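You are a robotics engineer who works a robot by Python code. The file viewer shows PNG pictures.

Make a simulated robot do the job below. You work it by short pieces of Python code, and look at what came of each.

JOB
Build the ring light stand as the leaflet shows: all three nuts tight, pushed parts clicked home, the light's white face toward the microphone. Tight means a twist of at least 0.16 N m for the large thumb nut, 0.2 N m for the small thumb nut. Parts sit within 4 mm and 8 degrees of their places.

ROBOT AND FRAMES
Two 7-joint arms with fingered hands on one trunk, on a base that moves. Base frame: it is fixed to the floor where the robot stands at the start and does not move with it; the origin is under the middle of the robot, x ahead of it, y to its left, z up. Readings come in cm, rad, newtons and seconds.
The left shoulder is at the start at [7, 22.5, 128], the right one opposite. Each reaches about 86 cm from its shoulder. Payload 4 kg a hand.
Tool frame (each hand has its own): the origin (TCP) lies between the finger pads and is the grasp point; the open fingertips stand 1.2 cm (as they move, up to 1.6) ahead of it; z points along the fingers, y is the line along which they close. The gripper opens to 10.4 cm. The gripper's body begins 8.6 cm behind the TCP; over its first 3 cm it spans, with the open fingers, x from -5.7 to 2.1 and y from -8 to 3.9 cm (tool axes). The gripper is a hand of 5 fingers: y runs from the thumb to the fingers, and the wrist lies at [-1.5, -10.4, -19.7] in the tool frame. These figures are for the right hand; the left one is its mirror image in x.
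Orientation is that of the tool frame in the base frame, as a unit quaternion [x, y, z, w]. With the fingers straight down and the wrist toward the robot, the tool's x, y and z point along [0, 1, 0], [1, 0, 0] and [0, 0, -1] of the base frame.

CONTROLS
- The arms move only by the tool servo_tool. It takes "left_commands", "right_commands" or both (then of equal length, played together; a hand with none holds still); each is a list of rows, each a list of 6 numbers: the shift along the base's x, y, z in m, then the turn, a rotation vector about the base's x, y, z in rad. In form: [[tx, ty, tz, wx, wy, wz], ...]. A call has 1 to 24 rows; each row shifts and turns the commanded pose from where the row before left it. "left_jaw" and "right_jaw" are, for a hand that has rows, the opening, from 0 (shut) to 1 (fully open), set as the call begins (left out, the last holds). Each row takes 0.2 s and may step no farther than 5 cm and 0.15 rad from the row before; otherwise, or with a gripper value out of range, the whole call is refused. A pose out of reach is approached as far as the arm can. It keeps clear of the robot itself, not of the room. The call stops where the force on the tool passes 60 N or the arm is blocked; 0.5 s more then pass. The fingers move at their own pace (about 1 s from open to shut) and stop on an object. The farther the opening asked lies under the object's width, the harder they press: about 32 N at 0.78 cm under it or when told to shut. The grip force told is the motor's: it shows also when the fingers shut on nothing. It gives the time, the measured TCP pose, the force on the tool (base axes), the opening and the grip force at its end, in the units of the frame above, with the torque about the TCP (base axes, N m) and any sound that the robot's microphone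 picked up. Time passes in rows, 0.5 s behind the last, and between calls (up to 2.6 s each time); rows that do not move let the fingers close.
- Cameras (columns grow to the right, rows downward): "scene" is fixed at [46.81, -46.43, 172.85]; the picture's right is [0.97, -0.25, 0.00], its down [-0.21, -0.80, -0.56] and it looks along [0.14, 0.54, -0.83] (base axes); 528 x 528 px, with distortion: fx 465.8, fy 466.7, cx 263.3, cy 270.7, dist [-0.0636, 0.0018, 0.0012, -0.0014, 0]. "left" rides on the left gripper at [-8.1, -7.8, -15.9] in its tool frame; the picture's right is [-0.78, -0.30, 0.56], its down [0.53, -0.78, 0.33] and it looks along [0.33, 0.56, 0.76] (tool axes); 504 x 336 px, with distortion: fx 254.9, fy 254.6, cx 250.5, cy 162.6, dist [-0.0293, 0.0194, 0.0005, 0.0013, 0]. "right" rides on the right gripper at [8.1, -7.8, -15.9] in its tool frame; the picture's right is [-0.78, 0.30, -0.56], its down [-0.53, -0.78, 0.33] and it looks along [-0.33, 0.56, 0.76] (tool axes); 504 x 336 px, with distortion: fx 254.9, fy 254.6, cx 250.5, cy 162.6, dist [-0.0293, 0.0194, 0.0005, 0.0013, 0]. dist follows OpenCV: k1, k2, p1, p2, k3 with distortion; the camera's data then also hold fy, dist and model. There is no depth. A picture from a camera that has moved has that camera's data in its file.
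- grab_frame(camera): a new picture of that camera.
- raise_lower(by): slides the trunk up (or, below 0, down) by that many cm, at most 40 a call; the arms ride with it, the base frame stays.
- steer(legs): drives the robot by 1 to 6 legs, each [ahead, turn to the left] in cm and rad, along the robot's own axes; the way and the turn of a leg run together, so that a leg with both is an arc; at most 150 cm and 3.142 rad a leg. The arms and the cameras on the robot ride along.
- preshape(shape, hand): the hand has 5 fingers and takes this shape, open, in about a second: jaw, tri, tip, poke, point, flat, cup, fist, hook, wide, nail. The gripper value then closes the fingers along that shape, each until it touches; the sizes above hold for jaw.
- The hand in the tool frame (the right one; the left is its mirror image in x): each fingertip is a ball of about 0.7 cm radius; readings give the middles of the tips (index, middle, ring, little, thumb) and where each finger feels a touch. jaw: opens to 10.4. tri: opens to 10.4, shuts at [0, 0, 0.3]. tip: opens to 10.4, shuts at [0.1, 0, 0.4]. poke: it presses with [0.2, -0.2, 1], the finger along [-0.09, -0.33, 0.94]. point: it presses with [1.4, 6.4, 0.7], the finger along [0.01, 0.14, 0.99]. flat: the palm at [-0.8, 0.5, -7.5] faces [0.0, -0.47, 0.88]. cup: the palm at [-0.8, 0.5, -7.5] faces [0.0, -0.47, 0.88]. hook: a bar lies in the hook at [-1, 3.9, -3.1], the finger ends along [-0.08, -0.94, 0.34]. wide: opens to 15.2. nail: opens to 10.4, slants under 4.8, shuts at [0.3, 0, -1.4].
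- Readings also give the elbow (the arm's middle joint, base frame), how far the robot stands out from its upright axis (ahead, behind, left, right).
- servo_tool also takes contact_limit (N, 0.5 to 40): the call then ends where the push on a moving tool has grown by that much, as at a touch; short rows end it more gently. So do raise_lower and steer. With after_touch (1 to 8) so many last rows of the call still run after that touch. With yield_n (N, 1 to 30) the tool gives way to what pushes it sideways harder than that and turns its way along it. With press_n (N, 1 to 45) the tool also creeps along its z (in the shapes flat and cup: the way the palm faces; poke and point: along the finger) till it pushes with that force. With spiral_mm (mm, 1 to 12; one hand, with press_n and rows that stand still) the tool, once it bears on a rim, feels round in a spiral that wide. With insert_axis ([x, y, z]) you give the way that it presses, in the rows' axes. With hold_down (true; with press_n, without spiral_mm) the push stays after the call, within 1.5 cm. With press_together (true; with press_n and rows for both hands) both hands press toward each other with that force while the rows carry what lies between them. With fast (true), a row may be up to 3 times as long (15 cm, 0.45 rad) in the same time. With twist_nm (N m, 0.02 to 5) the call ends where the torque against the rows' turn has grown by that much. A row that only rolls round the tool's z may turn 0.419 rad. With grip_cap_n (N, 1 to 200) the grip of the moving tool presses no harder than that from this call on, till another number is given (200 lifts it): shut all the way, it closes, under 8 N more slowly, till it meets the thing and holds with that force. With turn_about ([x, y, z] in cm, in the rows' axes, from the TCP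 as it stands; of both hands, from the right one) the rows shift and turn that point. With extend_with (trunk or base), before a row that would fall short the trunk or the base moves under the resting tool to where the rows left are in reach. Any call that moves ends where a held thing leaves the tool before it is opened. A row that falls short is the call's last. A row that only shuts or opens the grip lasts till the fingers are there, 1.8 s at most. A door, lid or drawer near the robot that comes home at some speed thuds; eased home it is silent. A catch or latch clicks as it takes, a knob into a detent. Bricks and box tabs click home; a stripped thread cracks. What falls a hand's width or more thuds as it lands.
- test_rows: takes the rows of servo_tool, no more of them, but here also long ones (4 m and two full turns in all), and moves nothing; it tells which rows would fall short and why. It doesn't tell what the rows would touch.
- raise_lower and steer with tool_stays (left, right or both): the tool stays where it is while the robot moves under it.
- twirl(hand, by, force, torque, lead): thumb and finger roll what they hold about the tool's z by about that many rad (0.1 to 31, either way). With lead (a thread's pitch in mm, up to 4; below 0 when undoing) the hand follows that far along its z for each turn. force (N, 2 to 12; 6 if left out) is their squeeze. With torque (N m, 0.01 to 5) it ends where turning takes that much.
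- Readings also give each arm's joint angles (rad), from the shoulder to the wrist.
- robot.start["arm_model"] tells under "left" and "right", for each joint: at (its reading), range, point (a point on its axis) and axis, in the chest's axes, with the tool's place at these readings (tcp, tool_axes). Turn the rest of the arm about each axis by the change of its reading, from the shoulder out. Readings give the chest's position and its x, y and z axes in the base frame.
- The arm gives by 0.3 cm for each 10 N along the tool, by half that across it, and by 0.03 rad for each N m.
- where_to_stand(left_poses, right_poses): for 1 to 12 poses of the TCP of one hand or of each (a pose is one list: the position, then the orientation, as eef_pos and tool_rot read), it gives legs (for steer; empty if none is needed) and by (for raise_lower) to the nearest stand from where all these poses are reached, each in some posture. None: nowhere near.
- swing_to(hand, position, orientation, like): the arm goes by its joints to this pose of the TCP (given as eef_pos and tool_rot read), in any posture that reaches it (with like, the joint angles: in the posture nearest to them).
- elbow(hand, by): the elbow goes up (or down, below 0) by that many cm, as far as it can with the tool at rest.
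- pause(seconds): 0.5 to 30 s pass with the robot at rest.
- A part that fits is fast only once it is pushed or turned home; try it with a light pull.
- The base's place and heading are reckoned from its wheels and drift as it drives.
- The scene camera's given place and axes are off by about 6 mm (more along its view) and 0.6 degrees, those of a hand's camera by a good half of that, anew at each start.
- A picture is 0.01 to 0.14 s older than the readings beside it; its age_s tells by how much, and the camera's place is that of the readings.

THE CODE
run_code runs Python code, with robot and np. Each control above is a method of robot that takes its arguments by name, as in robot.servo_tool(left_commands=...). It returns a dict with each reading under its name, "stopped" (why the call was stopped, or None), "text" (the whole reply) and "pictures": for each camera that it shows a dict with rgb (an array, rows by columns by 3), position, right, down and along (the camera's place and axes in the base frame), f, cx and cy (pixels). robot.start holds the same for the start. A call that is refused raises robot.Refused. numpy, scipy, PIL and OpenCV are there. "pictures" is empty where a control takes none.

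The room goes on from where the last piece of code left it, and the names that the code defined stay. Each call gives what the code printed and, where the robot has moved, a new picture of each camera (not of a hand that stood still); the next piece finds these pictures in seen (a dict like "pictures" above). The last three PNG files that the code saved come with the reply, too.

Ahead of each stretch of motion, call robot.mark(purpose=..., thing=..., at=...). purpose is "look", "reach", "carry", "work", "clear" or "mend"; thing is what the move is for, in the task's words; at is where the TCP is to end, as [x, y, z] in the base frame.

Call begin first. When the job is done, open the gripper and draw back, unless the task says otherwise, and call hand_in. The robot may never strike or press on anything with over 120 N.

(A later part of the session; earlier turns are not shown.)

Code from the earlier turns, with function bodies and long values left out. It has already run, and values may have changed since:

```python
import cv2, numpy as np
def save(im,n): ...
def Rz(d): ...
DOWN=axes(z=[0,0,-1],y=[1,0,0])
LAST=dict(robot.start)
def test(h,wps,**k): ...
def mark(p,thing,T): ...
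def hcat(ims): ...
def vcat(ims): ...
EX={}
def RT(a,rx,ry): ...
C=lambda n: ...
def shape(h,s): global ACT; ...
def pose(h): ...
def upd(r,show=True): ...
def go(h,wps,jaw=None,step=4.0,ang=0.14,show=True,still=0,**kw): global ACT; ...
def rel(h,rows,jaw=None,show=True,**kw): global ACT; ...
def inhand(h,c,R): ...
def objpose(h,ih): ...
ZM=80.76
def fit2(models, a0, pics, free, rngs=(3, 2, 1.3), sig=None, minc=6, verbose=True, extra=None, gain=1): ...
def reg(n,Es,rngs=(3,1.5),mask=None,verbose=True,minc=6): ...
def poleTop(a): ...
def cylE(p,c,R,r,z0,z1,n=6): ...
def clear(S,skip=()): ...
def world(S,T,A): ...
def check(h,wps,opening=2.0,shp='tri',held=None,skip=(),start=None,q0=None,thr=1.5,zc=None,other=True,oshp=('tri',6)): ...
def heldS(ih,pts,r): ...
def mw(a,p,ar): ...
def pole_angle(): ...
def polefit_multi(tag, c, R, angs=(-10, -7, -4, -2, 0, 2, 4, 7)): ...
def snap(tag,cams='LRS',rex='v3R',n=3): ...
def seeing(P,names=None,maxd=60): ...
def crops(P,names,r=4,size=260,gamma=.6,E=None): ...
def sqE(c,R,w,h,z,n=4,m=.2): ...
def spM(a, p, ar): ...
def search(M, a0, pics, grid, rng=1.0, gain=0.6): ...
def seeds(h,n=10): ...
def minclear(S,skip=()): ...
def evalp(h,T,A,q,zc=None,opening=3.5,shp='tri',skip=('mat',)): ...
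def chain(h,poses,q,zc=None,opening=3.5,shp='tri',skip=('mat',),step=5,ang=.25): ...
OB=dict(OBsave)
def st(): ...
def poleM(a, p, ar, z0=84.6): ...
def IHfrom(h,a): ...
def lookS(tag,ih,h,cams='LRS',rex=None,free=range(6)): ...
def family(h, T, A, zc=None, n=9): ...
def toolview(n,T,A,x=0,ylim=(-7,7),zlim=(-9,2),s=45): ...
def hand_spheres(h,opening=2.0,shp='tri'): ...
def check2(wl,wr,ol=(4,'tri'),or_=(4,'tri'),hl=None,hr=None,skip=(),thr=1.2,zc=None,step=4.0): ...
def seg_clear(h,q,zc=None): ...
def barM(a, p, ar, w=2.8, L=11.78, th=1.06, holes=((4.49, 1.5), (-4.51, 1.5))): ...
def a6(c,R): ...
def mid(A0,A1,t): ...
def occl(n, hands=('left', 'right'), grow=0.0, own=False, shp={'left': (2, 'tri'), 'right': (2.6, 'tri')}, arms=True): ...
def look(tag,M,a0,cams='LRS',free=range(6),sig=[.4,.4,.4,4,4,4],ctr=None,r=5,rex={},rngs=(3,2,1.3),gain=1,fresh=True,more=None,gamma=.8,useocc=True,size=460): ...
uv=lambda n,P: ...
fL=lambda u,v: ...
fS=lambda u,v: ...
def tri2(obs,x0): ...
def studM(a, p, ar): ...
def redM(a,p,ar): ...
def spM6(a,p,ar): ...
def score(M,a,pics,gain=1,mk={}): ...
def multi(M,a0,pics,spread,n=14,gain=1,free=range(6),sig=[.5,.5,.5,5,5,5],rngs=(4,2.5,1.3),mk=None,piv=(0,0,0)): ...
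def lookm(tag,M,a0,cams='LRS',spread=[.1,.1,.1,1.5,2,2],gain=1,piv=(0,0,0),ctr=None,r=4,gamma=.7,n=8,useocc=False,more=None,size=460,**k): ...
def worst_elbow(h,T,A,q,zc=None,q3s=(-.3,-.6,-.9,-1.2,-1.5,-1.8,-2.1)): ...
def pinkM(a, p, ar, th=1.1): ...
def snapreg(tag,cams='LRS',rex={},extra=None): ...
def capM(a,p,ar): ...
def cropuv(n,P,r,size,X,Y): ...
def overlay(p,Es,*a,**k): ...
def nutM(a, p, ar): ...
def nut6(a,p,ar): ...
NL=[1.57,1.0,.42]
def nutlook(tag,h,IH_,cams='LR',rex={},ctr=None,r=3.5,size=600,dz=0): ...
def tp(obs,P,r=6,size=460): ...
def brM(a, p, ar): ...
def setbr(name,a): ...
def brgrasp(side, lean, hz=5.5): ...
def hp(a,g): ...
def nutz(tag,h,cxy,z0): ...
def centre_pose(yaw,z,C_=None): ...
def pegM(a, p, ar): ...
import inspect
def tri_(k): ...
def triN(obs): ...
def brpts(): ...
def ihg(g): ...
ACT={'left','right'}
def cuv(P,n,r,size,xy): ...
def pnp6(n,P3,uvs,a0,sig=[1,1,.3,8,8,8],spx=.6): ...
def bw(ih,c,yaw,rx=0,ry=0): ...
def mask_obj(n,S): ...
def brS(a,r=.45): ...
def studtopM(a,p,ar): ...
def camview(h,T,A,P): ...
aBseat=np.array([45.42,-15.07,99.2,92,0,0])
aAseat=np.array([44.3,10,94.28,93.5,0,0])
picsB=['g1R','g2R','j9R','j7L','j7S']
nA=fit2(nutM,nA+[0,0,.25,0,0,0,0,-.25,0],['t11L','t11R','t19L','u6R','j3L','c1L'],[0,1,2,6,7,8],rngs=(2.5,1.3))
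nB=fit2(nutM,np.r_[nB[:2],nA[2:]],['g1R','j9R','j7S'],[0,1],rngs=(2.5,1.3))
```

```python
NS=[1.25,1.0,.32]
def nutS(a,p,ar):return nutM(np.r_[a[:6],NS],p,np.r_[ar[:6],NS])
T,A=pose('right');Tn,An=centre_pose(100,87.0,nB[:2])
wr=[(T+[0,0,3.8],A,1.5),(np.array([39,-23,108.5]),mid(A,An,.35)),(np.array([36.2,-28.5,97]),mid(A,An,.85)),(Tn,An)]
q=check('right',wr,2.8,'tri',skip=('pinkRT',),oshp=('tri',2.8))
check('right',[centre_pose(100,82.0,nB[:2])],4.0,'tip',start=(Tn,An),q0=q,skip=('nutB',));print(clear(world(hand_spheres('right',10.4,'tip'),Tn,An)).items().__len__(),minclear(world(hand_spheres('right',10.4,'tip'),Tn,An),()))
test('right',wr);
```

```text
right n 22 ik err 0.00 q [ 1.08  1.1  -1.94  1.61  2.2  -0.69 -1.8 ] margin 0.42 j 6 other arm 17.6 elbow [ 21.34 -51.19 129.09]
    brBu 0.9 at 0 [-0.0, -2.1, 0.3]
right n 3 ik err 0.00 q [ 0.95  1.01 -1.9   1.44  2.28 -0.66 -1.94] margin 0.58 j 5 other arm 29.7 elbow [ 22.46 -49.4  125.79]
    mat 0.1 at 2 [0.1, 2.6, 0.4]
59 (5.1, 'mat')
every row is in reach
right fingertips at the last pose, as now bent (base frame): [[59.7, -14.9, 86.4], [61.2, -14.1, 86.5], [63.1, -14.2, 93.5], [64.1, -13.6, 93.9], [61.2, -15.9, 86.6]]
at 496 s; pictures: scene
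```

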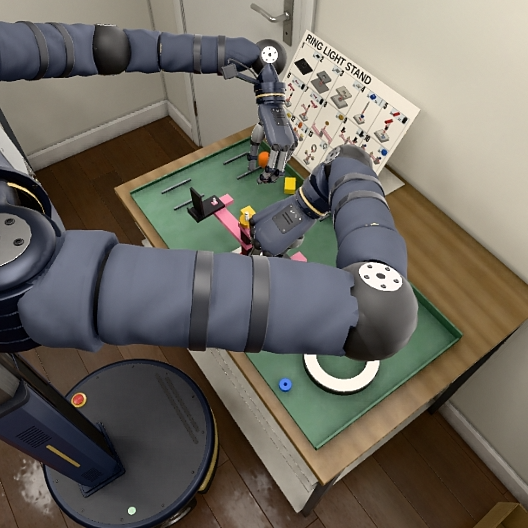

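```python
mark('clear','black bracket',wr[0][0])
r=rel('right',[[0,0,0]],jaw=2.8/10.4,show=False)
mark('reach','small blue thumb nut',Tn)
r=go('right',wr)
shape('right','tip')
snap('k1','LRS',rex=None,n=4);EX['k1L']=EX['j7L'];EX['k1R']=np.zeros(6)
reg('k1R',st(),rngs=(3,1.5,1.2),mask=occl('k1R'))
a=multi(nutS,np.r_[nB[:3],0,0,0],['k1R'],[.1,.1,0,0,0,0],n=4,free=[0,1],sig=[1,1])
EXs=EX['k1R'].copy();EX['k1R']=np.zeros(6)
a0_=multi(nutS,np.r_[nB[:3],0,0,0],['k1R'],[.1,.1,0,0,0,0],n=4,free=[0,1],sig=[1,1]);EX['k1R']=EXs
save(crops(a[:3],['k1R','k1L'],r=3,size=400,E=lambda p:[nutS(a,p,a)]),'a.png')
```

```text
t 501.6 stopped: None | chest z 137.44
  right [ 35.82 -28.99  86.95] y [-0.17  0.98 -0.  ] z [-0. -0. -1.] F [-0.5   0.39  0.4 ] M [-0.    0.02  0.03] w 2.68 g 0.0 
    q [ 1.09  1.1  -1.97  1.61  2.21 -0.68 -1.8 ]
  > right joints allow a turn about the tool's z of: [1.571, -2.967]
right tip w 9.26 tips [[0.04, 5.75, 0.13], [-0.96, -0.39, -4.36], [-2.46, -0.73, -5.62], [-3.69, -0.85, -6.25], [-0.07, -5.92, 0.22]]
reg k1R [-0.1  -0.05 -0.07  0.02  0.14  0.08] 64 0.09
44.0 [ 35.93 -29.19  81.08   0.     0.     0.  ]
44.0 [ 35.93 -29.19  81.08   0.     0.     0.  ]
44.0 [ 35.93 -29.19  81.08   0.     0.     0.  ]
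44.0 [ 35.93 -29.19  81.08   0.     0.     0.  ]
43.4 [ 36.12 -29.13  81.08   0.     0.     0.  ]
43.4 [ 36.12 -29.13  81.08   0.     0.     0.  ]
43.4 [ 36.12 -29.13  81.08   0.     0.     0.  ]
43.4 [ 36.12 -29.13  81.08   0.     0.     0.  ]
at 504 s; pictures: scene, right, a.png
```

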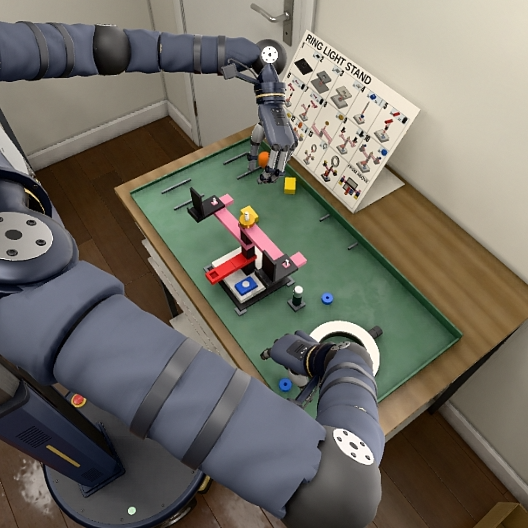

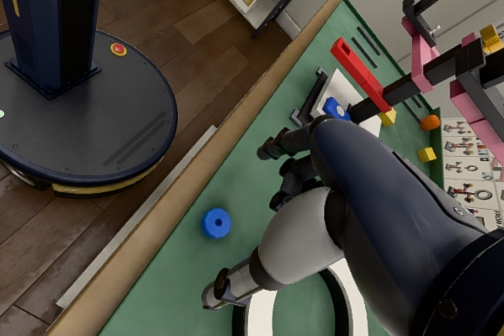

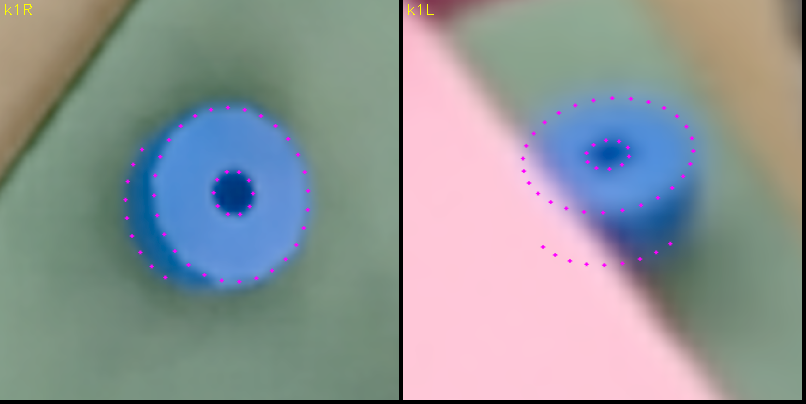

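```python
Pn=centre_pose(100,82.1,[36.12,-29.13])
mark('reach','small blue thumb nut',Pn[0])
r=go('right',[(Pn[0]+[0,0,2.2],Pn[1],1.0),(Pn[0],Pn[1],.8)],jaw=3.8/10.4,contact_limit=4)
snap('k2','R',rex=None,n=4);EX['k2R']=np.zeros(6)
a=multi(nutS,np.r_[36.12,-29.13,81.08,0,0,0],['k2R'],[.1,.1,0,0,0,0],n=4,free=[0,1],sig=[1,1])
T,A=pose('right');print('nut in tool',A.T@(a[:3]+[0,0,.5]-T));print(LAST['right_fingertips'])
save(crops(a[:3],['k2R'],r=4,size=500,E=lambda p:[nutS(a,p,a)]),'a.png')
```

```text
t 506.6 stopped: None | chest z 137.44
  right [ 36.13 -29.07  82.07] y [-0.17  0.98  0.  ] z [ 0.  0. -1.] F [ 0.91 -0.12 -0.2 ] M [-0.04  0.   -0.02] w 3.8 g 0.0 
    q [ 0.95  1.   -1.89  1.43  2.29 -0.68 -1.95]
  > right joints allow a turn about the tool's z of: [1.745, -2.793]
34.4 [ 36.12 -28.97  81.08   0.     0.     0.  ]
34.4 [ 36.12 -28.97  81.08   0.     0.     0.  ]
34.4 [ 36.12 -28.97  81.08   0.     0.     0.  ]
34.4 [ 36.12 -28.97  81.08   0.     0.     0.  ]
nut in tool [-0.01  0.1   0.49]
[[0.15, 2.64, 0.39], [-0.92, -0.46, -4.71], [-2.41, -0.69, -5.51], [-3.63, -0.78, -6.11], [-0.04, -2.72, 0.27]]
at 507 s; pictures: scene, right, a.png
```

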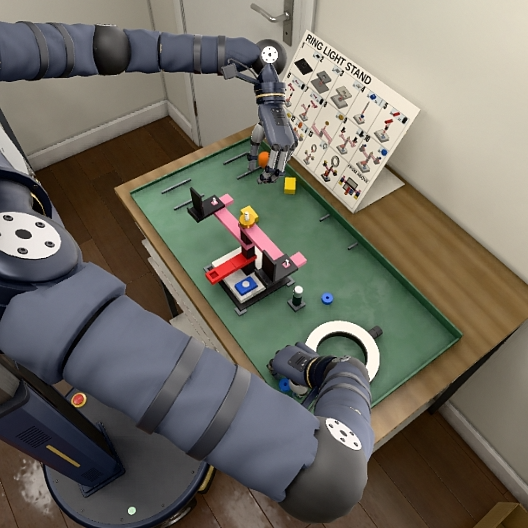

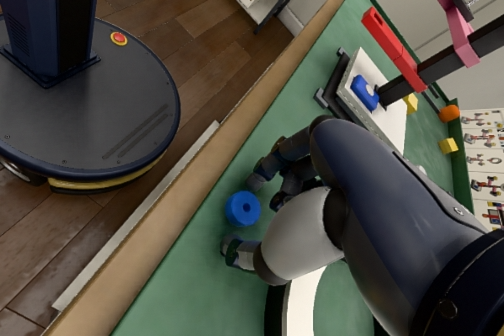

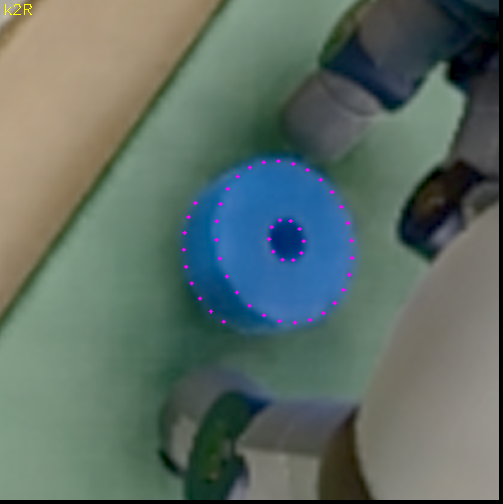

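```python
r=rel('right',[[0,0,0]],jaw=0.0,grip_cap_n=9)
snap('k3','R',rex=None,n=4);EX['k3R']=np.zeros(6)
a=multi(nutS,a,['k3R'],[.1,.1,0.05,0,2,2],n=6,free=[0,1,2,4,5],sig=[1,1,.15,5,5])
T,A=pose('right');print('nut in tool',A.T@(a[:3]+[0,0,.5]-T));print(LAST['right_fingertips'])
ihN=inhand('right',a[:3],np.eye(3))
save(crops(a[:3],['k3R'],r=4,size=500,E=lambda p:[nutS(a,p,a)]),'a.png')
# stand as it now is
mkp={n:mask_obj(n,np.vstack([brS(aAseat,.5),brS(aBseat,.5)])) for n in('k1L','k1S')}
cB=multi(brM,aBseat,['k1L','k1S','k1R'],[.1,.1,0.15,1,1,1],n=8,gain=.6)
cA=multi(brM,aAseat,['k1L','k1S'],[.1,.1,0.15,1,1,1],n=8,gain=.6)
save(crops(cB[:3]+[-1,0,1],['k1L','k1S','k1R'],r=5,size=450,E=lambda p:[brM(cB,p,cB)]),'b.png')
```

```text
t 507.9 stopped: None | chest z 137.43
  right [ 36.15 -29.12  82.05] y [-0.17  0.98  0.  ] z [ 0.  0. -1.] F [ 0.86 -1.16  1.4 ] M [-0.04  0.   -0.01] w 2.07 g 9.3 
    q [ 0.95  1.   -1.89  1.43  2.29 -0.67 -1.94]
  > left_mean force: [-0.14, -0.22, 0.05]
  > right_mean force: [0.45, -0.55, 0.81]
  > right_touch: [[0.08, 1.15, 0.36], -, -, -, [0.15, -1.42, 0.44]]
  > right joints allow a turn about the tool's z of: [1.745, -2.793]
40.9 [ 36.15 -29.21  81.23   0.     1.5   -1.88]
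40.9 [ 36.15 -29.21  81.23   0.     1.47  -1.97]
40.9 [ 36.15 -29.21  81.23   0.     1.56  -1.85]
40.9 [ 36.15 -29.21  81.23   0.     1.51  -1.93]
nut in tool [ 0.01 -0.09  0.31]
[[-0.04, 1.72, 0.38], [-0.98, -0.4, -4.8], [-2.45, -0.76, -5.6], [-3.67, -0.75, -6.28], [-0.02, -1.8, 0.35]]
120.8 [ 45.35 -15.06  99.32  91.69   1.47  -0.24]
118.3 [ 45.35 -15.04  99.33  91.7    1.76  -0.37]
113.9 [ 45.34 -15.03  99.25  91.34   3.52  -0.87]
112.1 [ 45.34 -15.05  99.24  91.42   3.16  -0.88]
106.8 [44.2  10.09 94.32 94.72 -0.72  0.12]
106.3 [44.2  10.09 94.31 94.61 -1.42  0.09]
106.3 [44.2  10.09 94.31 94.61 -1.42  0.09]
106.3 [44.2  10.09 94.31 94.61 -1.41  0.09]
at 508 s; pictures: scene, right, a.png, b.png
```

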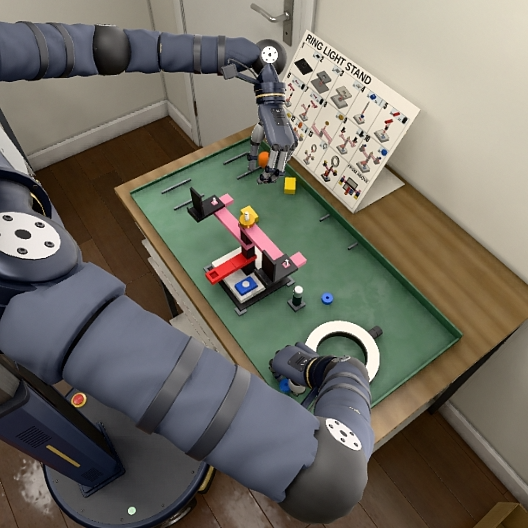

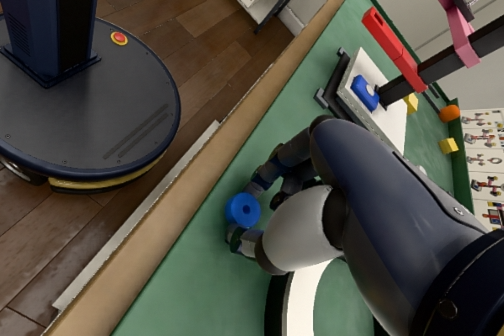

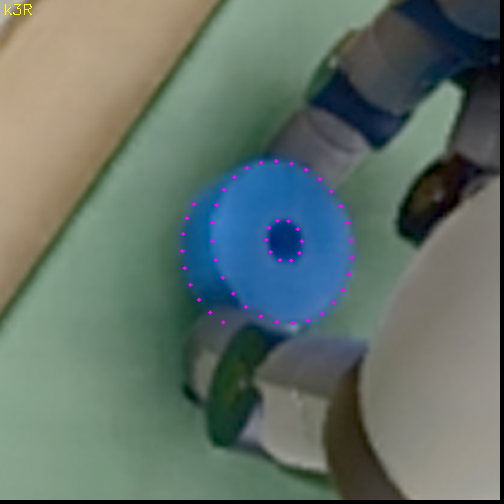

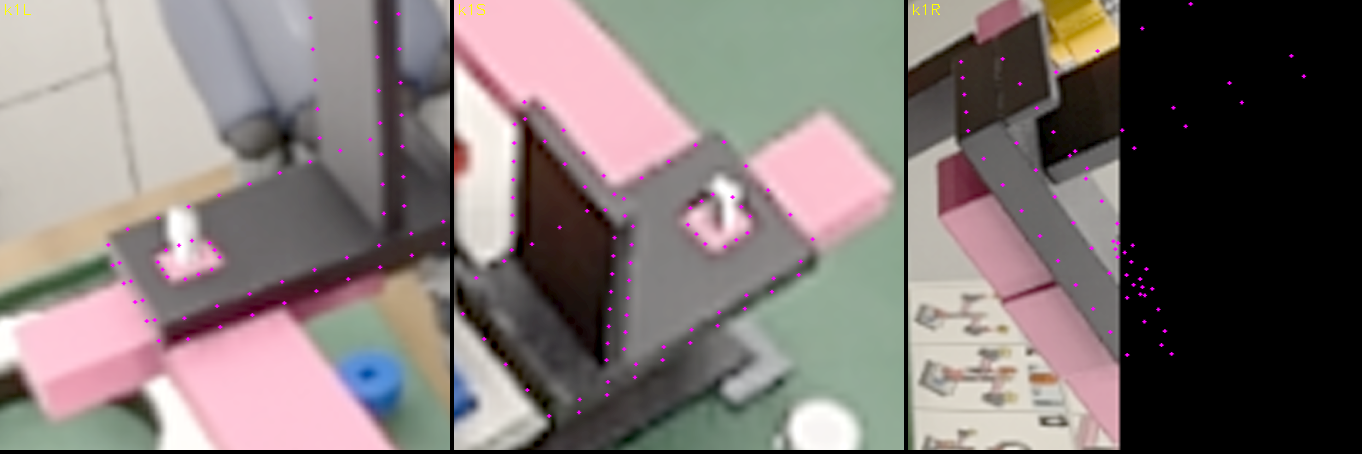

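```python
aBseat=cB.copy();aAseat=cA.copy();setbr('brB',np.r_[cB[:4],0,0]);setbr('brA',np.r_[cA[:4],0,0]);OB.pop('nutB',None)
T,A=pose('right')
def nutpose(c,yaw,h='right',rx=0,ry=0):
    A=RT(0,rx,ry)@Rz(yaw)@DOWN;return np.array(c,float)-A@ihN[0],A
PN=nutpose([45.35,-15.08,101.95],100,rx=1)
wr=[(T+[0,0,3],A,1.5),(np.array([39.5,-27,96]),A),(np.array([44.8,-21.5,104.2]),PN[1]),(PN[0]+[0,0,1.3],PN[1]),(PN[0],PN[1],1.0)]
q=check('right',wr,2.5,'tip',held=heldS(ihN,[[0,0,.4]],1.3),skip=('mat',),oshp=('tri',2.8))
```

```text
right n 20 ik err 0.00 q [ 1.45  0.88 -1.88  1.75  2.08 -0.82 -1.2 ] margin 0.61 j 5 other arm 13.1 elbow [ 29.62 -46.91 134.13]
    pinkR 1.3 at 19 [0.0, -0.1, 0.4]
    studR 0.0 at 19 [0.0, -0.1, 0.4]
    brB 1.1 at 19 [0.0, -0.1, 0.4]
at 508 s; pictures: none, as the robot has not moved
```

```python
mark('carry','small blue thumb nut',PN[0])
r=go('right',wr)
snap('k4','LRS',rex=None,n=4);EX['k4L']=EX['j7L'];EX['k4R']=np.zeros(6)
pn=np.r_[objpose('right',ihN)[0],0,0,0];print(pn)
reg('k4R',st()+[brM(aBseat,C('k4R'),aBseat)],rngs=(3,1.5,1.2),mask=mask_obj('k4R',np.array([[*pn[:3]+[0,0,.5],1.5]])))
a=multi(nutS,pn,['k4R','k4L'],[.1,.1,0.1,0,2,2],n=8,free=[0,1,2,4,5],sig=[1,1,1,8,8])
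sB=np.r_[aBseat[:3],aBseat[3]-90,aBseat[4:6],1.17,.54,.27,1.88]
save(crops(a[:3]-[0,0,.8],['k4R','k4L'],r=3.2,size=680,E=lambda p:[nutS(a,p,a),pegM(sB,p,sB),brM(aBseat,p,aBseat)]),'a.png')
```

```text
t 510.8 stopped: None | chest z 137.52
  right [ 45.32 -14.97 102.74] y [-0.17  0.98  0.02] z [ 0.    0.02 -1.  ] F [ 0.61  0.52 -0.1 ] M [-0.02  0.03 -0.02] w 2.03 g 8.9 
    q [ 1.47  0.87 -1.92  1.75  2.1  -0.81 -1.22]
  > right_touch: [[0.09, 1.17, 0.36], -, -, -, [-0.02, -1.24, 0.32]]
  > right joints allow a turn about the tool's z of: [0.524, -2.443]
[ 45.32 -15.04 101.93   0.     0.     0.  ]
reg k4R [-0.11  0.02 -0.14  0.08  0.07  0.04] 92 0.23
60.0 [ 45.09 -14.94 101.86   0.     1.9   -0.24]
59.3 [ 45.09 -14.95 101.85   0.     1.41  -0.54]
59.2 [ 45.09 -14.95 101.85   0.     1.4   -0.66]
58.7 [ 45.09 -14.94 101.85   0.     1.59  -0.65]
at 511 s; pictures: scene, right, a.png
```

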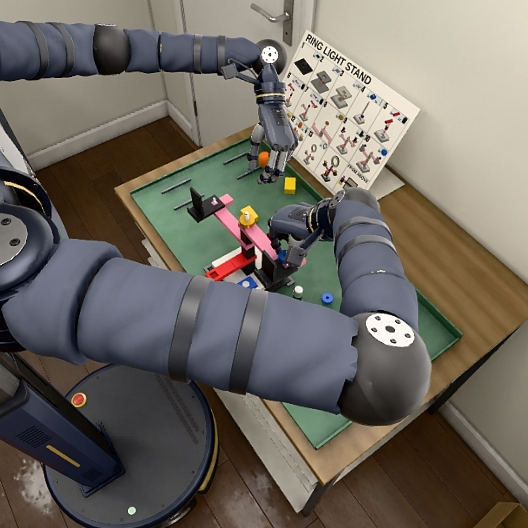

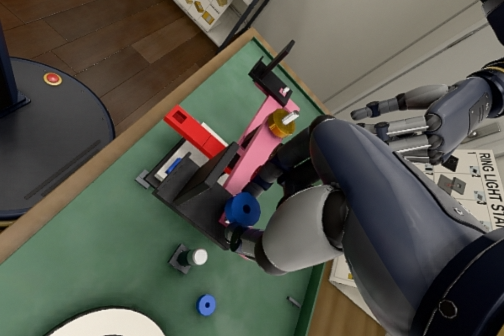

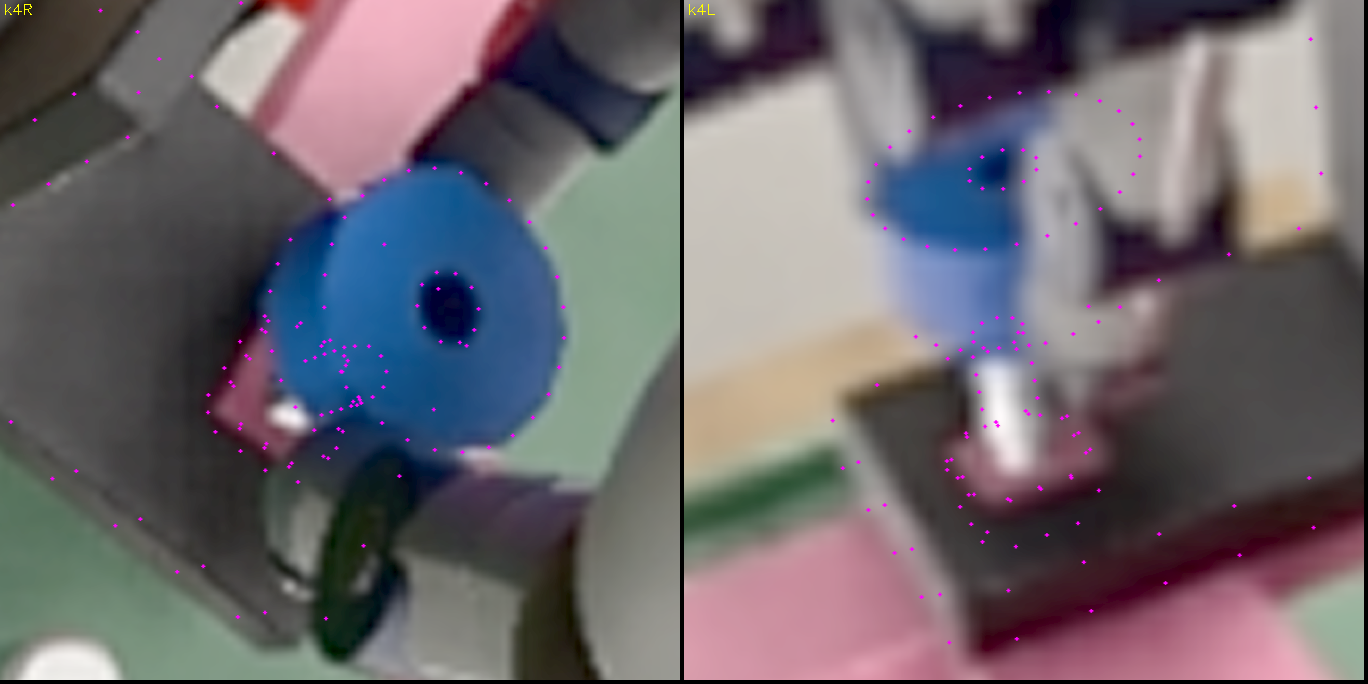

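```python
mkn={n:mask_obj(n,np.array([[*a[:3]+[0,0,.5],1.45]])) for n in('k4R','k4L')}
cB=multi(brM,aBseat,['k4R','k4L'],[.1,.1,0.1,1,1,1],n=8,gain=.6,mk=mkn)
def studsideM(a,p,ar): return np.vstack([cylE(p,a[:3],RT(*a[3:6]),.29,.1,.75,n=5),sqE(a[:3],RT(*a[3:6]),1.22,1.22,0,3,.25)])
s0=np.r_[cB[:3]+RT(*cB[3:6])@[0,0,.53],cB[3]-90,cB[4:6]]
sB=fit2(studsideM,s0,['k4L','k4R'],[0,1],rngs=(2,1.3),extra={'k4R':mkn['k4R']})
def nutL_(a,p,ar):
    R=RT(0,a[4],a[5]);return np.vstack([nutS(a,p,ar),cylE(p,a[:3],R,1.25,.1,.9,n=4)])
a2=multi(nutL_,a,['k4R','k4L'],[.05,.05,0.05,0,1,1],n=6,free=[0,1,2,4,5],sig=[1,1,1,8,8])
print('offset',sB[:2]-a2[:2])
save(crops(a[:3]-[0,0,.8],['k4R','k4L'],r=3.2,size=680,E=lambda p:[nutL_(a2,p,a2),studsideM(sB,p,sB),brM(cB,p,cB)]),'a.png')
```

```text
74.1 [ 45.29 -15.03  99.26  91.32   2.29   0.35]
74.1 [ 45.29 -15.03  99.26  91.29   2.18   0.37]
74.0 [ 45.29 -15.04  99.26  91.27   2.12   0.36]
73.6 [ 45.29 -15.1   99.24  91.25   1.44   0.41]
fit [ 45.3  -15.07  99.79   1.32   2.29   0.35] n [15, 7] med [0.42, 0.29]
65.0 [ 45.08 -14.93 101.85   0.     2.39   0.04]
64.9 [ 45.07 -14.94 101.85   0.     1.99  -0.04]
64.9 [ 45.08 -14.93 101.85   0.     2.07  -0.12]
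64.9 [ 45.08 -14.93 101.85   0.     2.09  -0.09]
offset [ 0.23 -0.14]
at 511 s; pictures: a.png
```

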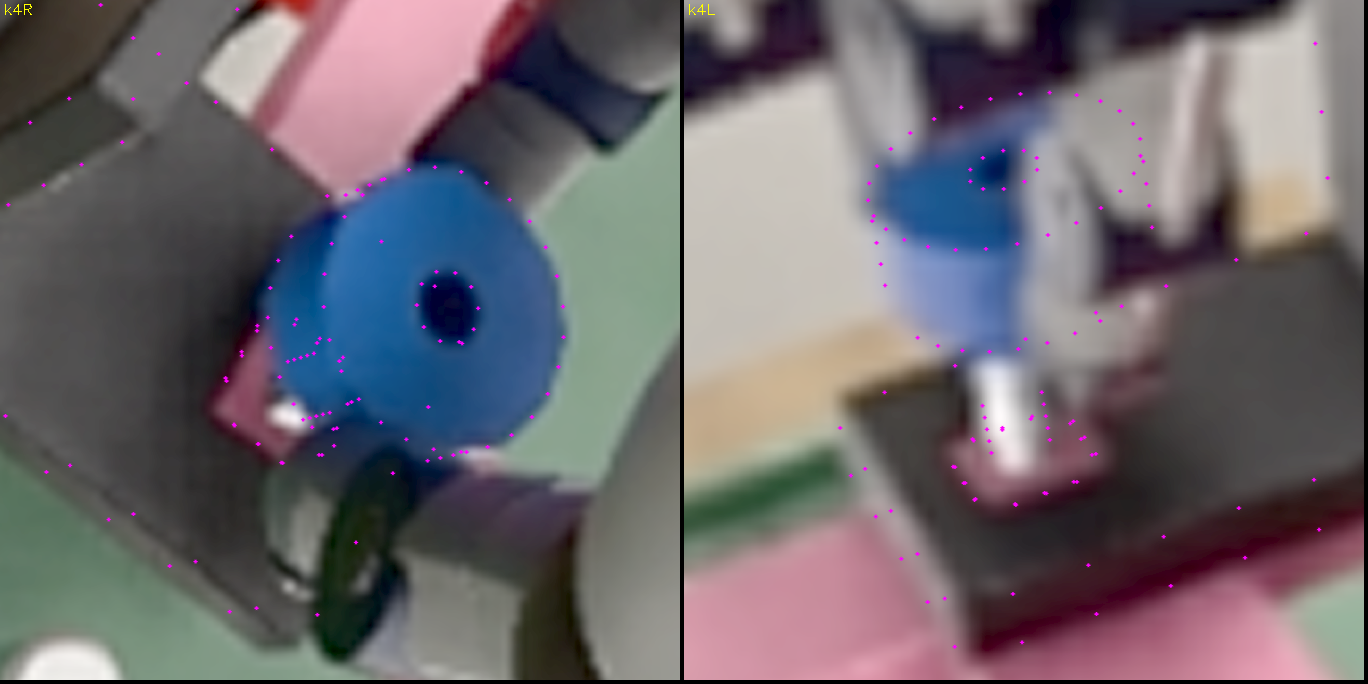

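```python
mark('carry','small blue thumb nut',pose('right')[0]+[.25,-.17,-1.0])
z0=pose('right')[0][2]
r=rel('right',[[.125,-.085,0],[.125,-.085,0],[0,0,0]]+[[0,0,-.15]]*10,contact_limit=2.5)
snap('k5','LR',rex=None,n=4);EX['k5L']=EX['j7L'];EX['k5R']=EX['k4R'].copy()
pn=a2.copy();pn[:3]+=[.25,-.17,pose('right')[0][2]-z0];print(pn)
reg('k5R',st()+[brM(cB,C('k5R'),cB)],rngs=(3,1.5,1.2),mask=mask_obj('k5R',np.array([[*pn[:3]+[0,0,.5],1.5]])))
a=multi(nutL_,pn,['k5R','k5L'],[.1,.1,0.1,0,2,2],n=8,free=[0,1,2,4,5],sig=[1,1,1,8,8])
save(crops(a[:3]-[0,0,.3],['k5R','k5L'],r=3.2,size=680,E=lambda p:[nutL_(a,p,a),brM(cB,p,cB)]),'a.png')
```

```text
t 514.2 stopped: stopped in row 13 (right hand): the force on the tool changed by as much as was asked; the commanded pose now lies on the row's line, as far along as the tool got | chest z 137.52
  right [ 45.62 -15.07 101.38] y [-0.17  0.98  0.02] z [-0.    0.02 -1.  ] F [ 0.44 -0.26  1.9 ] M [0.06 0.04 0.  ] w 2.1 g 8.8 
    q [ 1.43  0.86 -1.9   1.71  2.1  -0.8  -1.25]
  > right_touch: [[0.11, 1.25, 0.4], -, -, -, [0.07, -1.21, 0.4]]
  > right joints allow a turn about the tool's z of: [0.524, -2.443]
  > stopped in row 13 (right hand): the force on the tool changed by as much as was asked; the commanded pose now lies on the row's line, as far along as the tool got
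[ 45.33 -15.1  100.49   0.     2.39   0.04]
reg k5R [-0.25  0.14 -0.05 -0.21 -0.17  0.  ] 89 0.24
63.6 [ 45.34 -15.01 100.53   0.     5.77  -0.36]
63.0 [ 45.34 -15.02 100.54   0.     5.09  -0.61]
62.5 [ 45.33 -15.01 100.54   0.     5.46  -0.34]
62.3 [ 45.33 -15.01 100.54   0.     5.83  -0.08]
at 514 s; pictures: scene, right, a.png
```

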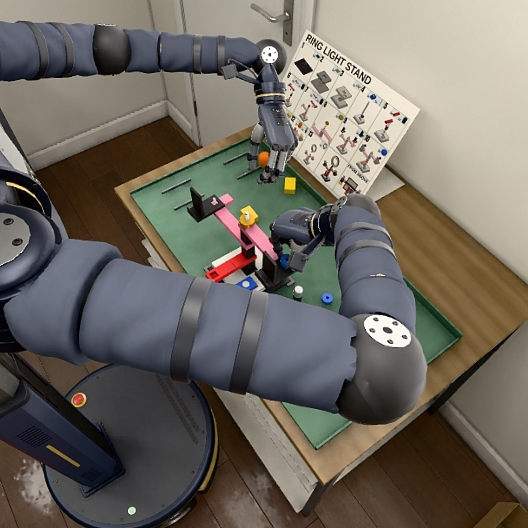

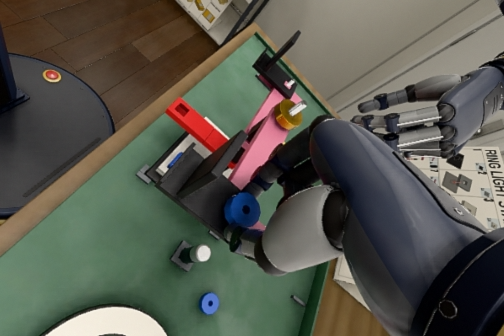

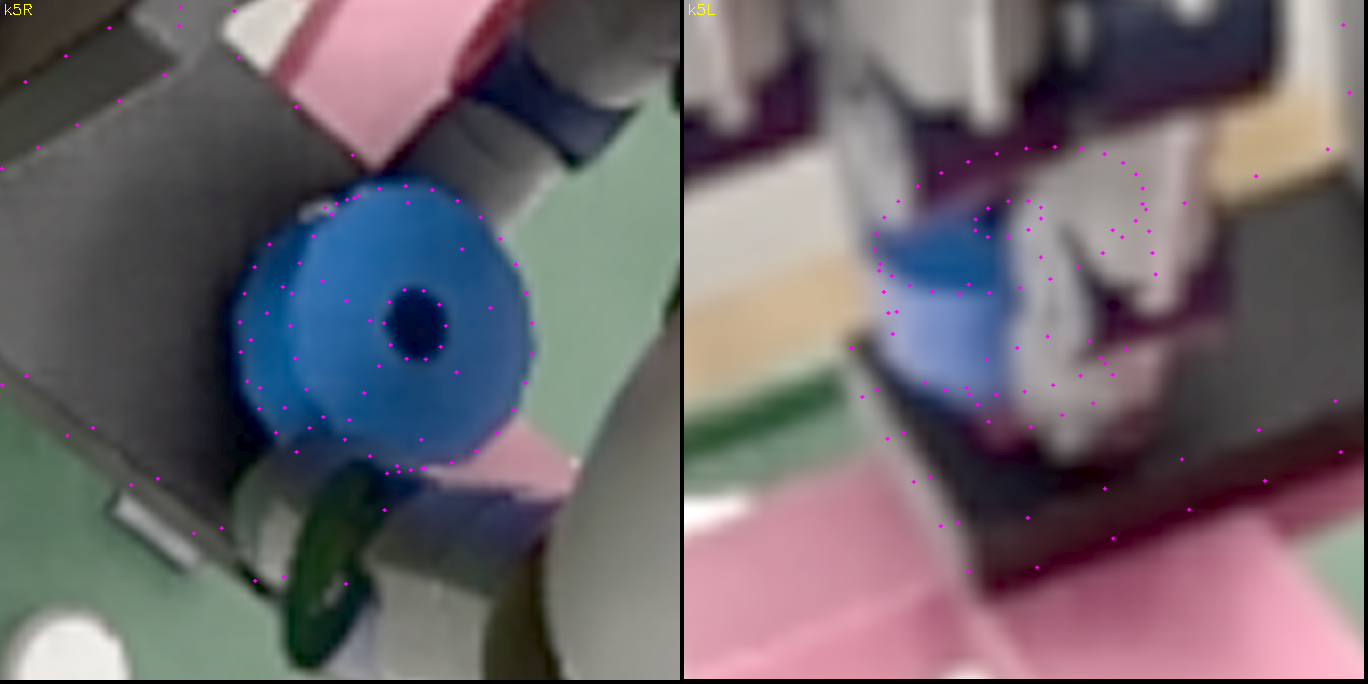

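```python
mark('work','small blue thumb nut',pose('right')[0]+[0,0,-.1])
def twirl(h,by,lead,torque=.05,force=6):
    global ACT;ACT={h};t0=LAST['t'];z0=pose(h)[0].copy()
    k=dict(hand=h,by=by,force=force)
    if torque:k['torque']=torque
    if lead:k['lead']=lead
    r=robot.twirl(**k);upd(r,True);print('moved',pose(h)[0]-z0,'dt',round(r['t']-t0,1),r.get('fingers rolled'),r.get('strokes'));return r
r=twirl('right',6.3,0.8)
def nutmeas(tag,a0,br,cams='RL',exL='j7L',h='right'):
    snap(tag,cams,rex=None,n=4);k=h[0].upper();o='L' if k=='R' else 'R'
    if o in cams:EX[tag+o]=EX[exL]
    EX[tag+k]=np.zeros(6)
    reg(tag+k,st(),rngs=(3,1.5,1.2),mask=mask_obj(tag+k,np.vstack([[[*a0[:3]+[0,0,.5],1.5]],brS(br,.5)])))
    pics=[tag+c for c in cams]
    a=multi(nutL_,a0,pics,[.1,.1,0.15,0,2,2],n=8,free=[0,1,2,4,5],sig=[1,1,1,8,8])
    b=multi(brM,br,pics,[.1,.1,0.15,1,1,1],n=8,gain=.6,mk={n:mask_obj(n,np.array([[*a[:3]+[0,0,.5],1.45]])) for n in pics})
    print('gap under hub',round(a[2]-.32-b[2]-.55,2));T,A=pose(h);print('nut in tool',A.T@(a[:3]+[0,0,.5]-T))
    save(crops(a[:3]-[0,0,.3],pics,r=3.2,size=600,E=lambda p:[nutL_(a,p,a),brM(b,p,b)]),'a.png');return a,b
a,cB=nutmeas('k6',a,cB)
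```

```text
t 532.8 stopped: None | chest z 137.52
  right [ 45.64 -15.07 101.37] y [-0.17  0.98  0.02] z [-0.    0.02 -1.  ] F [-0.1  -0.28 -0.6 ] M [ 0.04  0.01 -0.01] w 2.74 g 0.1 
    q [ 1.43  0.85 -1.9   1.71  2.1  -0.8  -1.25]
  > fingers rolled: 6.248
  > strokes: 9
moved [ 0.01 -0.   -0.01] dt 18.6 6.248 9
reg k6R [-0.06  0.04 -0.09 -0.04  0.09  0.03] 22 0.05
63.2 [ 45.26 -15.17 100.66   0.     4.18   0.07]
61.9 [ 45.3  -15.13 100.59   0.     3.67  -0.69]
61.6 [ 45.29 -15.13 100.59   0.     3.89  -0.35]
61.6 [ 45.3  -15.11 100.56   0.     4.23  -0.66]
66.7 [ 45.23 -15.06  99.12  91.69   1.61   0.76]
66.5 [ 45.23 -15.06  99.12  91.67   1.67   0.76]
66.4 [ 45.23 -15.06  99.12  91.7    1.68   0.75]
65.9 [ 45.23 -15.07  99.12  91.64   1.61   0.81]
gap under hub 0.67
nut in tool [ 0.39 -0.03  0.2 ]
at 533 s; pictures: scene, right, a.png
```

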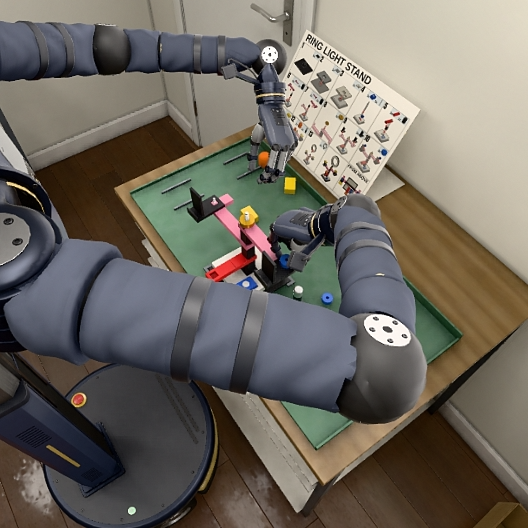

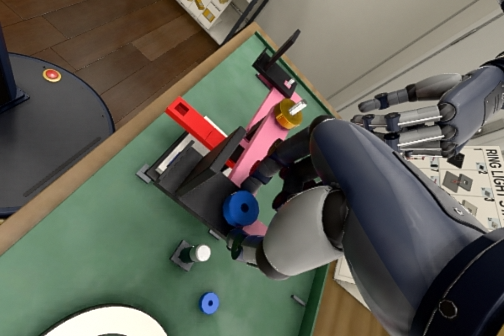

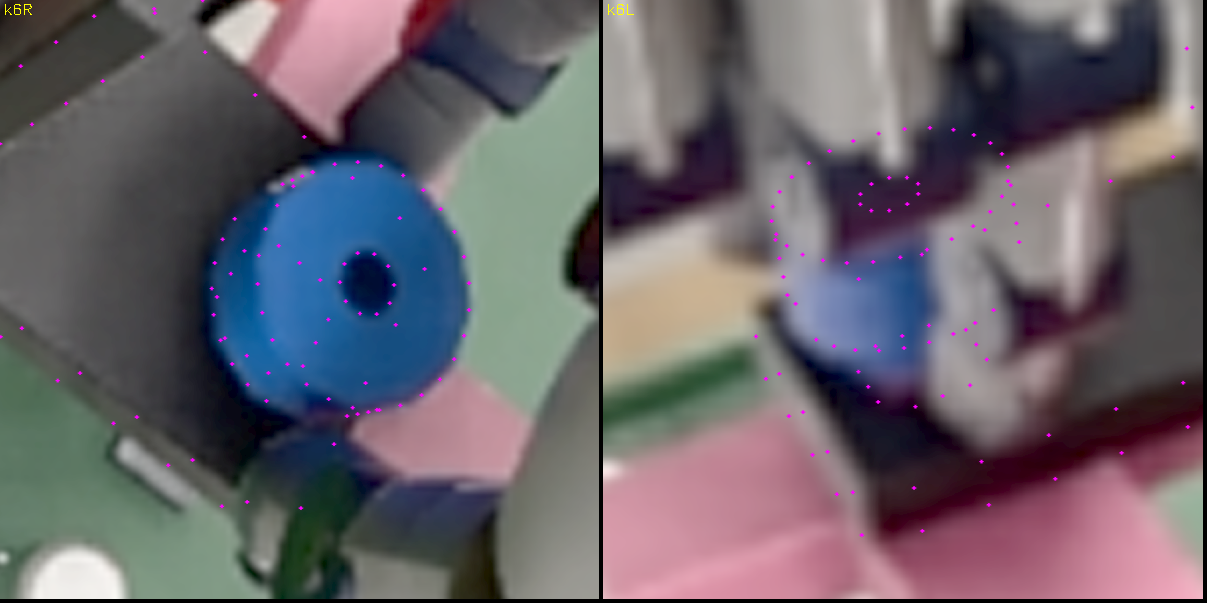

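```python
r=twirl('right',12.6,1.0)
snap('k7','RL',rex=None,n=4);EX['k7L']=EX['j7L'];EX['k7R']=EX['k6R'].copy()
reg('k7R',st(),rngs=(3,1.5,1.2),mask=mask_obj('k7R',np.vstack([[[*a[:3]+[0,0,.5],1.5]],brS(cB,.5)])))
P=np.array([45.3,-15.08,100.6])
save(vcat([crops(P,['k5R','k6R','k7R'],r=2.6,size=450,gamma=.7),crops(P,['k5L','k6L','k7L'],r=2.6,size=450,gamma=.7)]),'a.png')
```

```text
t 568.9 stopped: the twist at the wrist rose to the torque asked for | chest z 137.52
  right [ 45.62 -15.1  100.98] y [-0.17  0.98  0.02] z [-0.    0.02 -1.  ] F [-0.51  0.93 -0.2 ] M [0.01 0.02 0.03] w 2.93 g 0.1 
    q [ 1.42  0.85 -1.9   1.71  2.1  -0.8  -1.25]
  > left_mean force: [-0.04, 0.1, 0.03]
  > right_mean force: [0.18, -0.31, 0.31]
  > fingers rolled: 12.06
  > strokes: 17
  > stopped: the twist at the wrist rose to the torque asked for
moved [-0.02 -0.03 -0.39] dt 36.1 12.06 17
reg k7R [-0.06  0.09 -0.08  0.05  0.1   0.01] 21 0.08
at 569 s; pictures: scene, a.png
```

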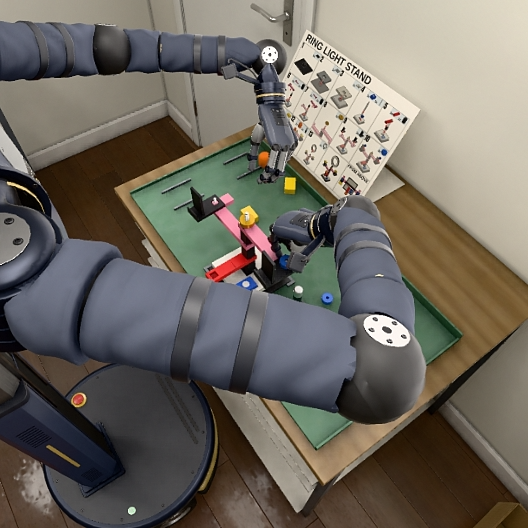

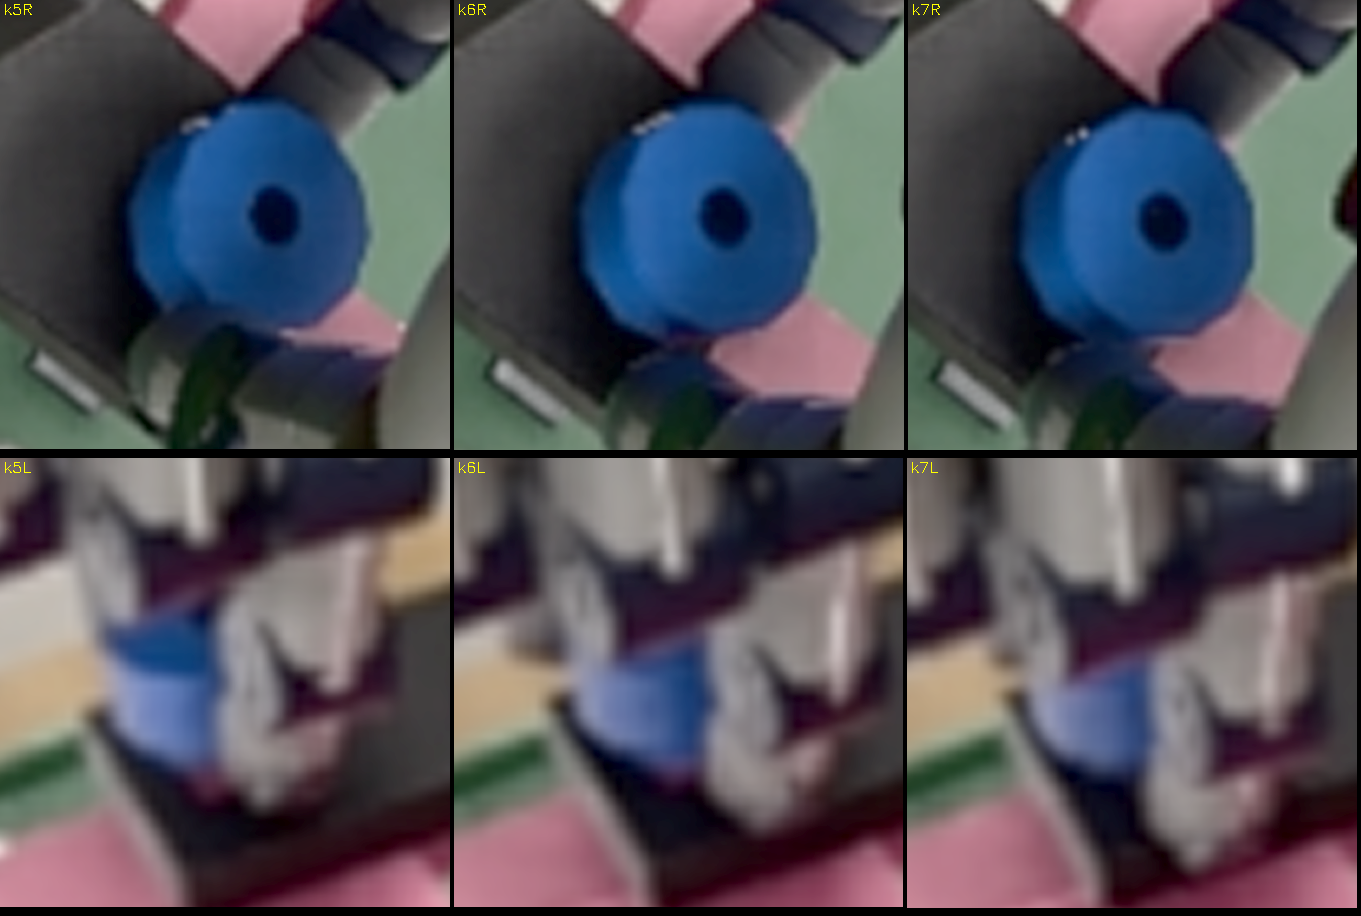

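```python
def bnM(a,p,ar):
    # bracket pose, then the gap between the nut's hub and the bracket
    R=RT(*a[3:6]);Rr=RT(*ar[3:6]);n_=np.r_[a[:3]+R@[0,0,.55+.32+a[6]],0,a[4],a[5]];nr=np.r_[ar[:3]+Rr@[0,0,.55+.32+ar[6]],0,ar[4],ar[5]]
    E=brM(a[:6],p,ar[:6])[:-12];Er=brM(ar[:6],p,ar[:6])[:-12]
    d=Er[:,:3]-p['position'];d/=np.linalg.norm(d,axis=1)[:,None];c=nr[:3]+[0,0,.5]-p['position'];keep=np.linalg.norm(np.cross(d,c),axis=1)>1.55
    return np.vstack([E[keep],nutL_(n_,p,nr)])
def gapfit(pics,b0,g0,n=10):
    out=[];rg=np.random.default_rng(2)
    for i in range(n):
        a=np.r_[b0[:6],g0]+(rg.normal(size=7)*[.06,.06,.1,.6,.8,.8,.15] if i else 0)
        a=fit2(bnM,a,pics,range(7),rngs=(3,2,1.3),sig=[.2,.2,.3,2,2,2,1],gain=.6,verbose=False);out.append((score(bnM,a,pics,.6,{}),a))
    out.sort(key=lambda o:-o[0])
    for s,a in out[:3]:print(pics,round(s,1),a)
    return out[0][1]
G={}
for t,g0 in(('k5',.6),('k6',.45),('k7',.3)):
    G[t]=gapfit([t+'R'],np.r_[45.28,-15.06,99.15,91.5,2,.4],g0)
save(hcat([crops(P,[t+'R'],r=3.6,size=450,gamma=.6,E=lambda p:[bnM(G[t],p,G[t])]) for t in G]),'a.png')
save(crops(P+[0,0,.8],['k4R','k5R','k6R','k7R'],r=1.0,size=340,gamma=.3),'b.png')
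```

```text
['k5R'] 84.0 [ 45.26 -15.05  99.36  91.23   3.92   0.5    0.47]
['k5R'] 83.8 [ 45.26 -15.05  99.37  91.27   3.9    0.48   0.46]
['k5R'] 83.8 [ 45.26 -15.05  99.37  91.27   3.91   0.49   0.46]
['k6R'] 84.2 [ 45.24 -15.12  99.45  91.28   3.67   0.37   0.36]
['k6R'] 84.2 [ 45.23 -15.12  99.46  91.3    3.65   0.38   0.36]
['k6R'] 84.2 [ 45.23 -15.12  99.46  91.27   3.68   0.39   0.36]
['k7R'] 87.2 [ 45.22 -15.12  99.36  90.01   3.77   0.48   0.15]
['k7R'] 87.2 [ 45.22 -15.11  99.34  89.97   3.79   0.49   0.16]
['k7R'] 87.2 [ 45.23 -15.11  99.34  89.97   3.8    0.5    0.16]
at 569 s; pictures: a.png, b.png
```

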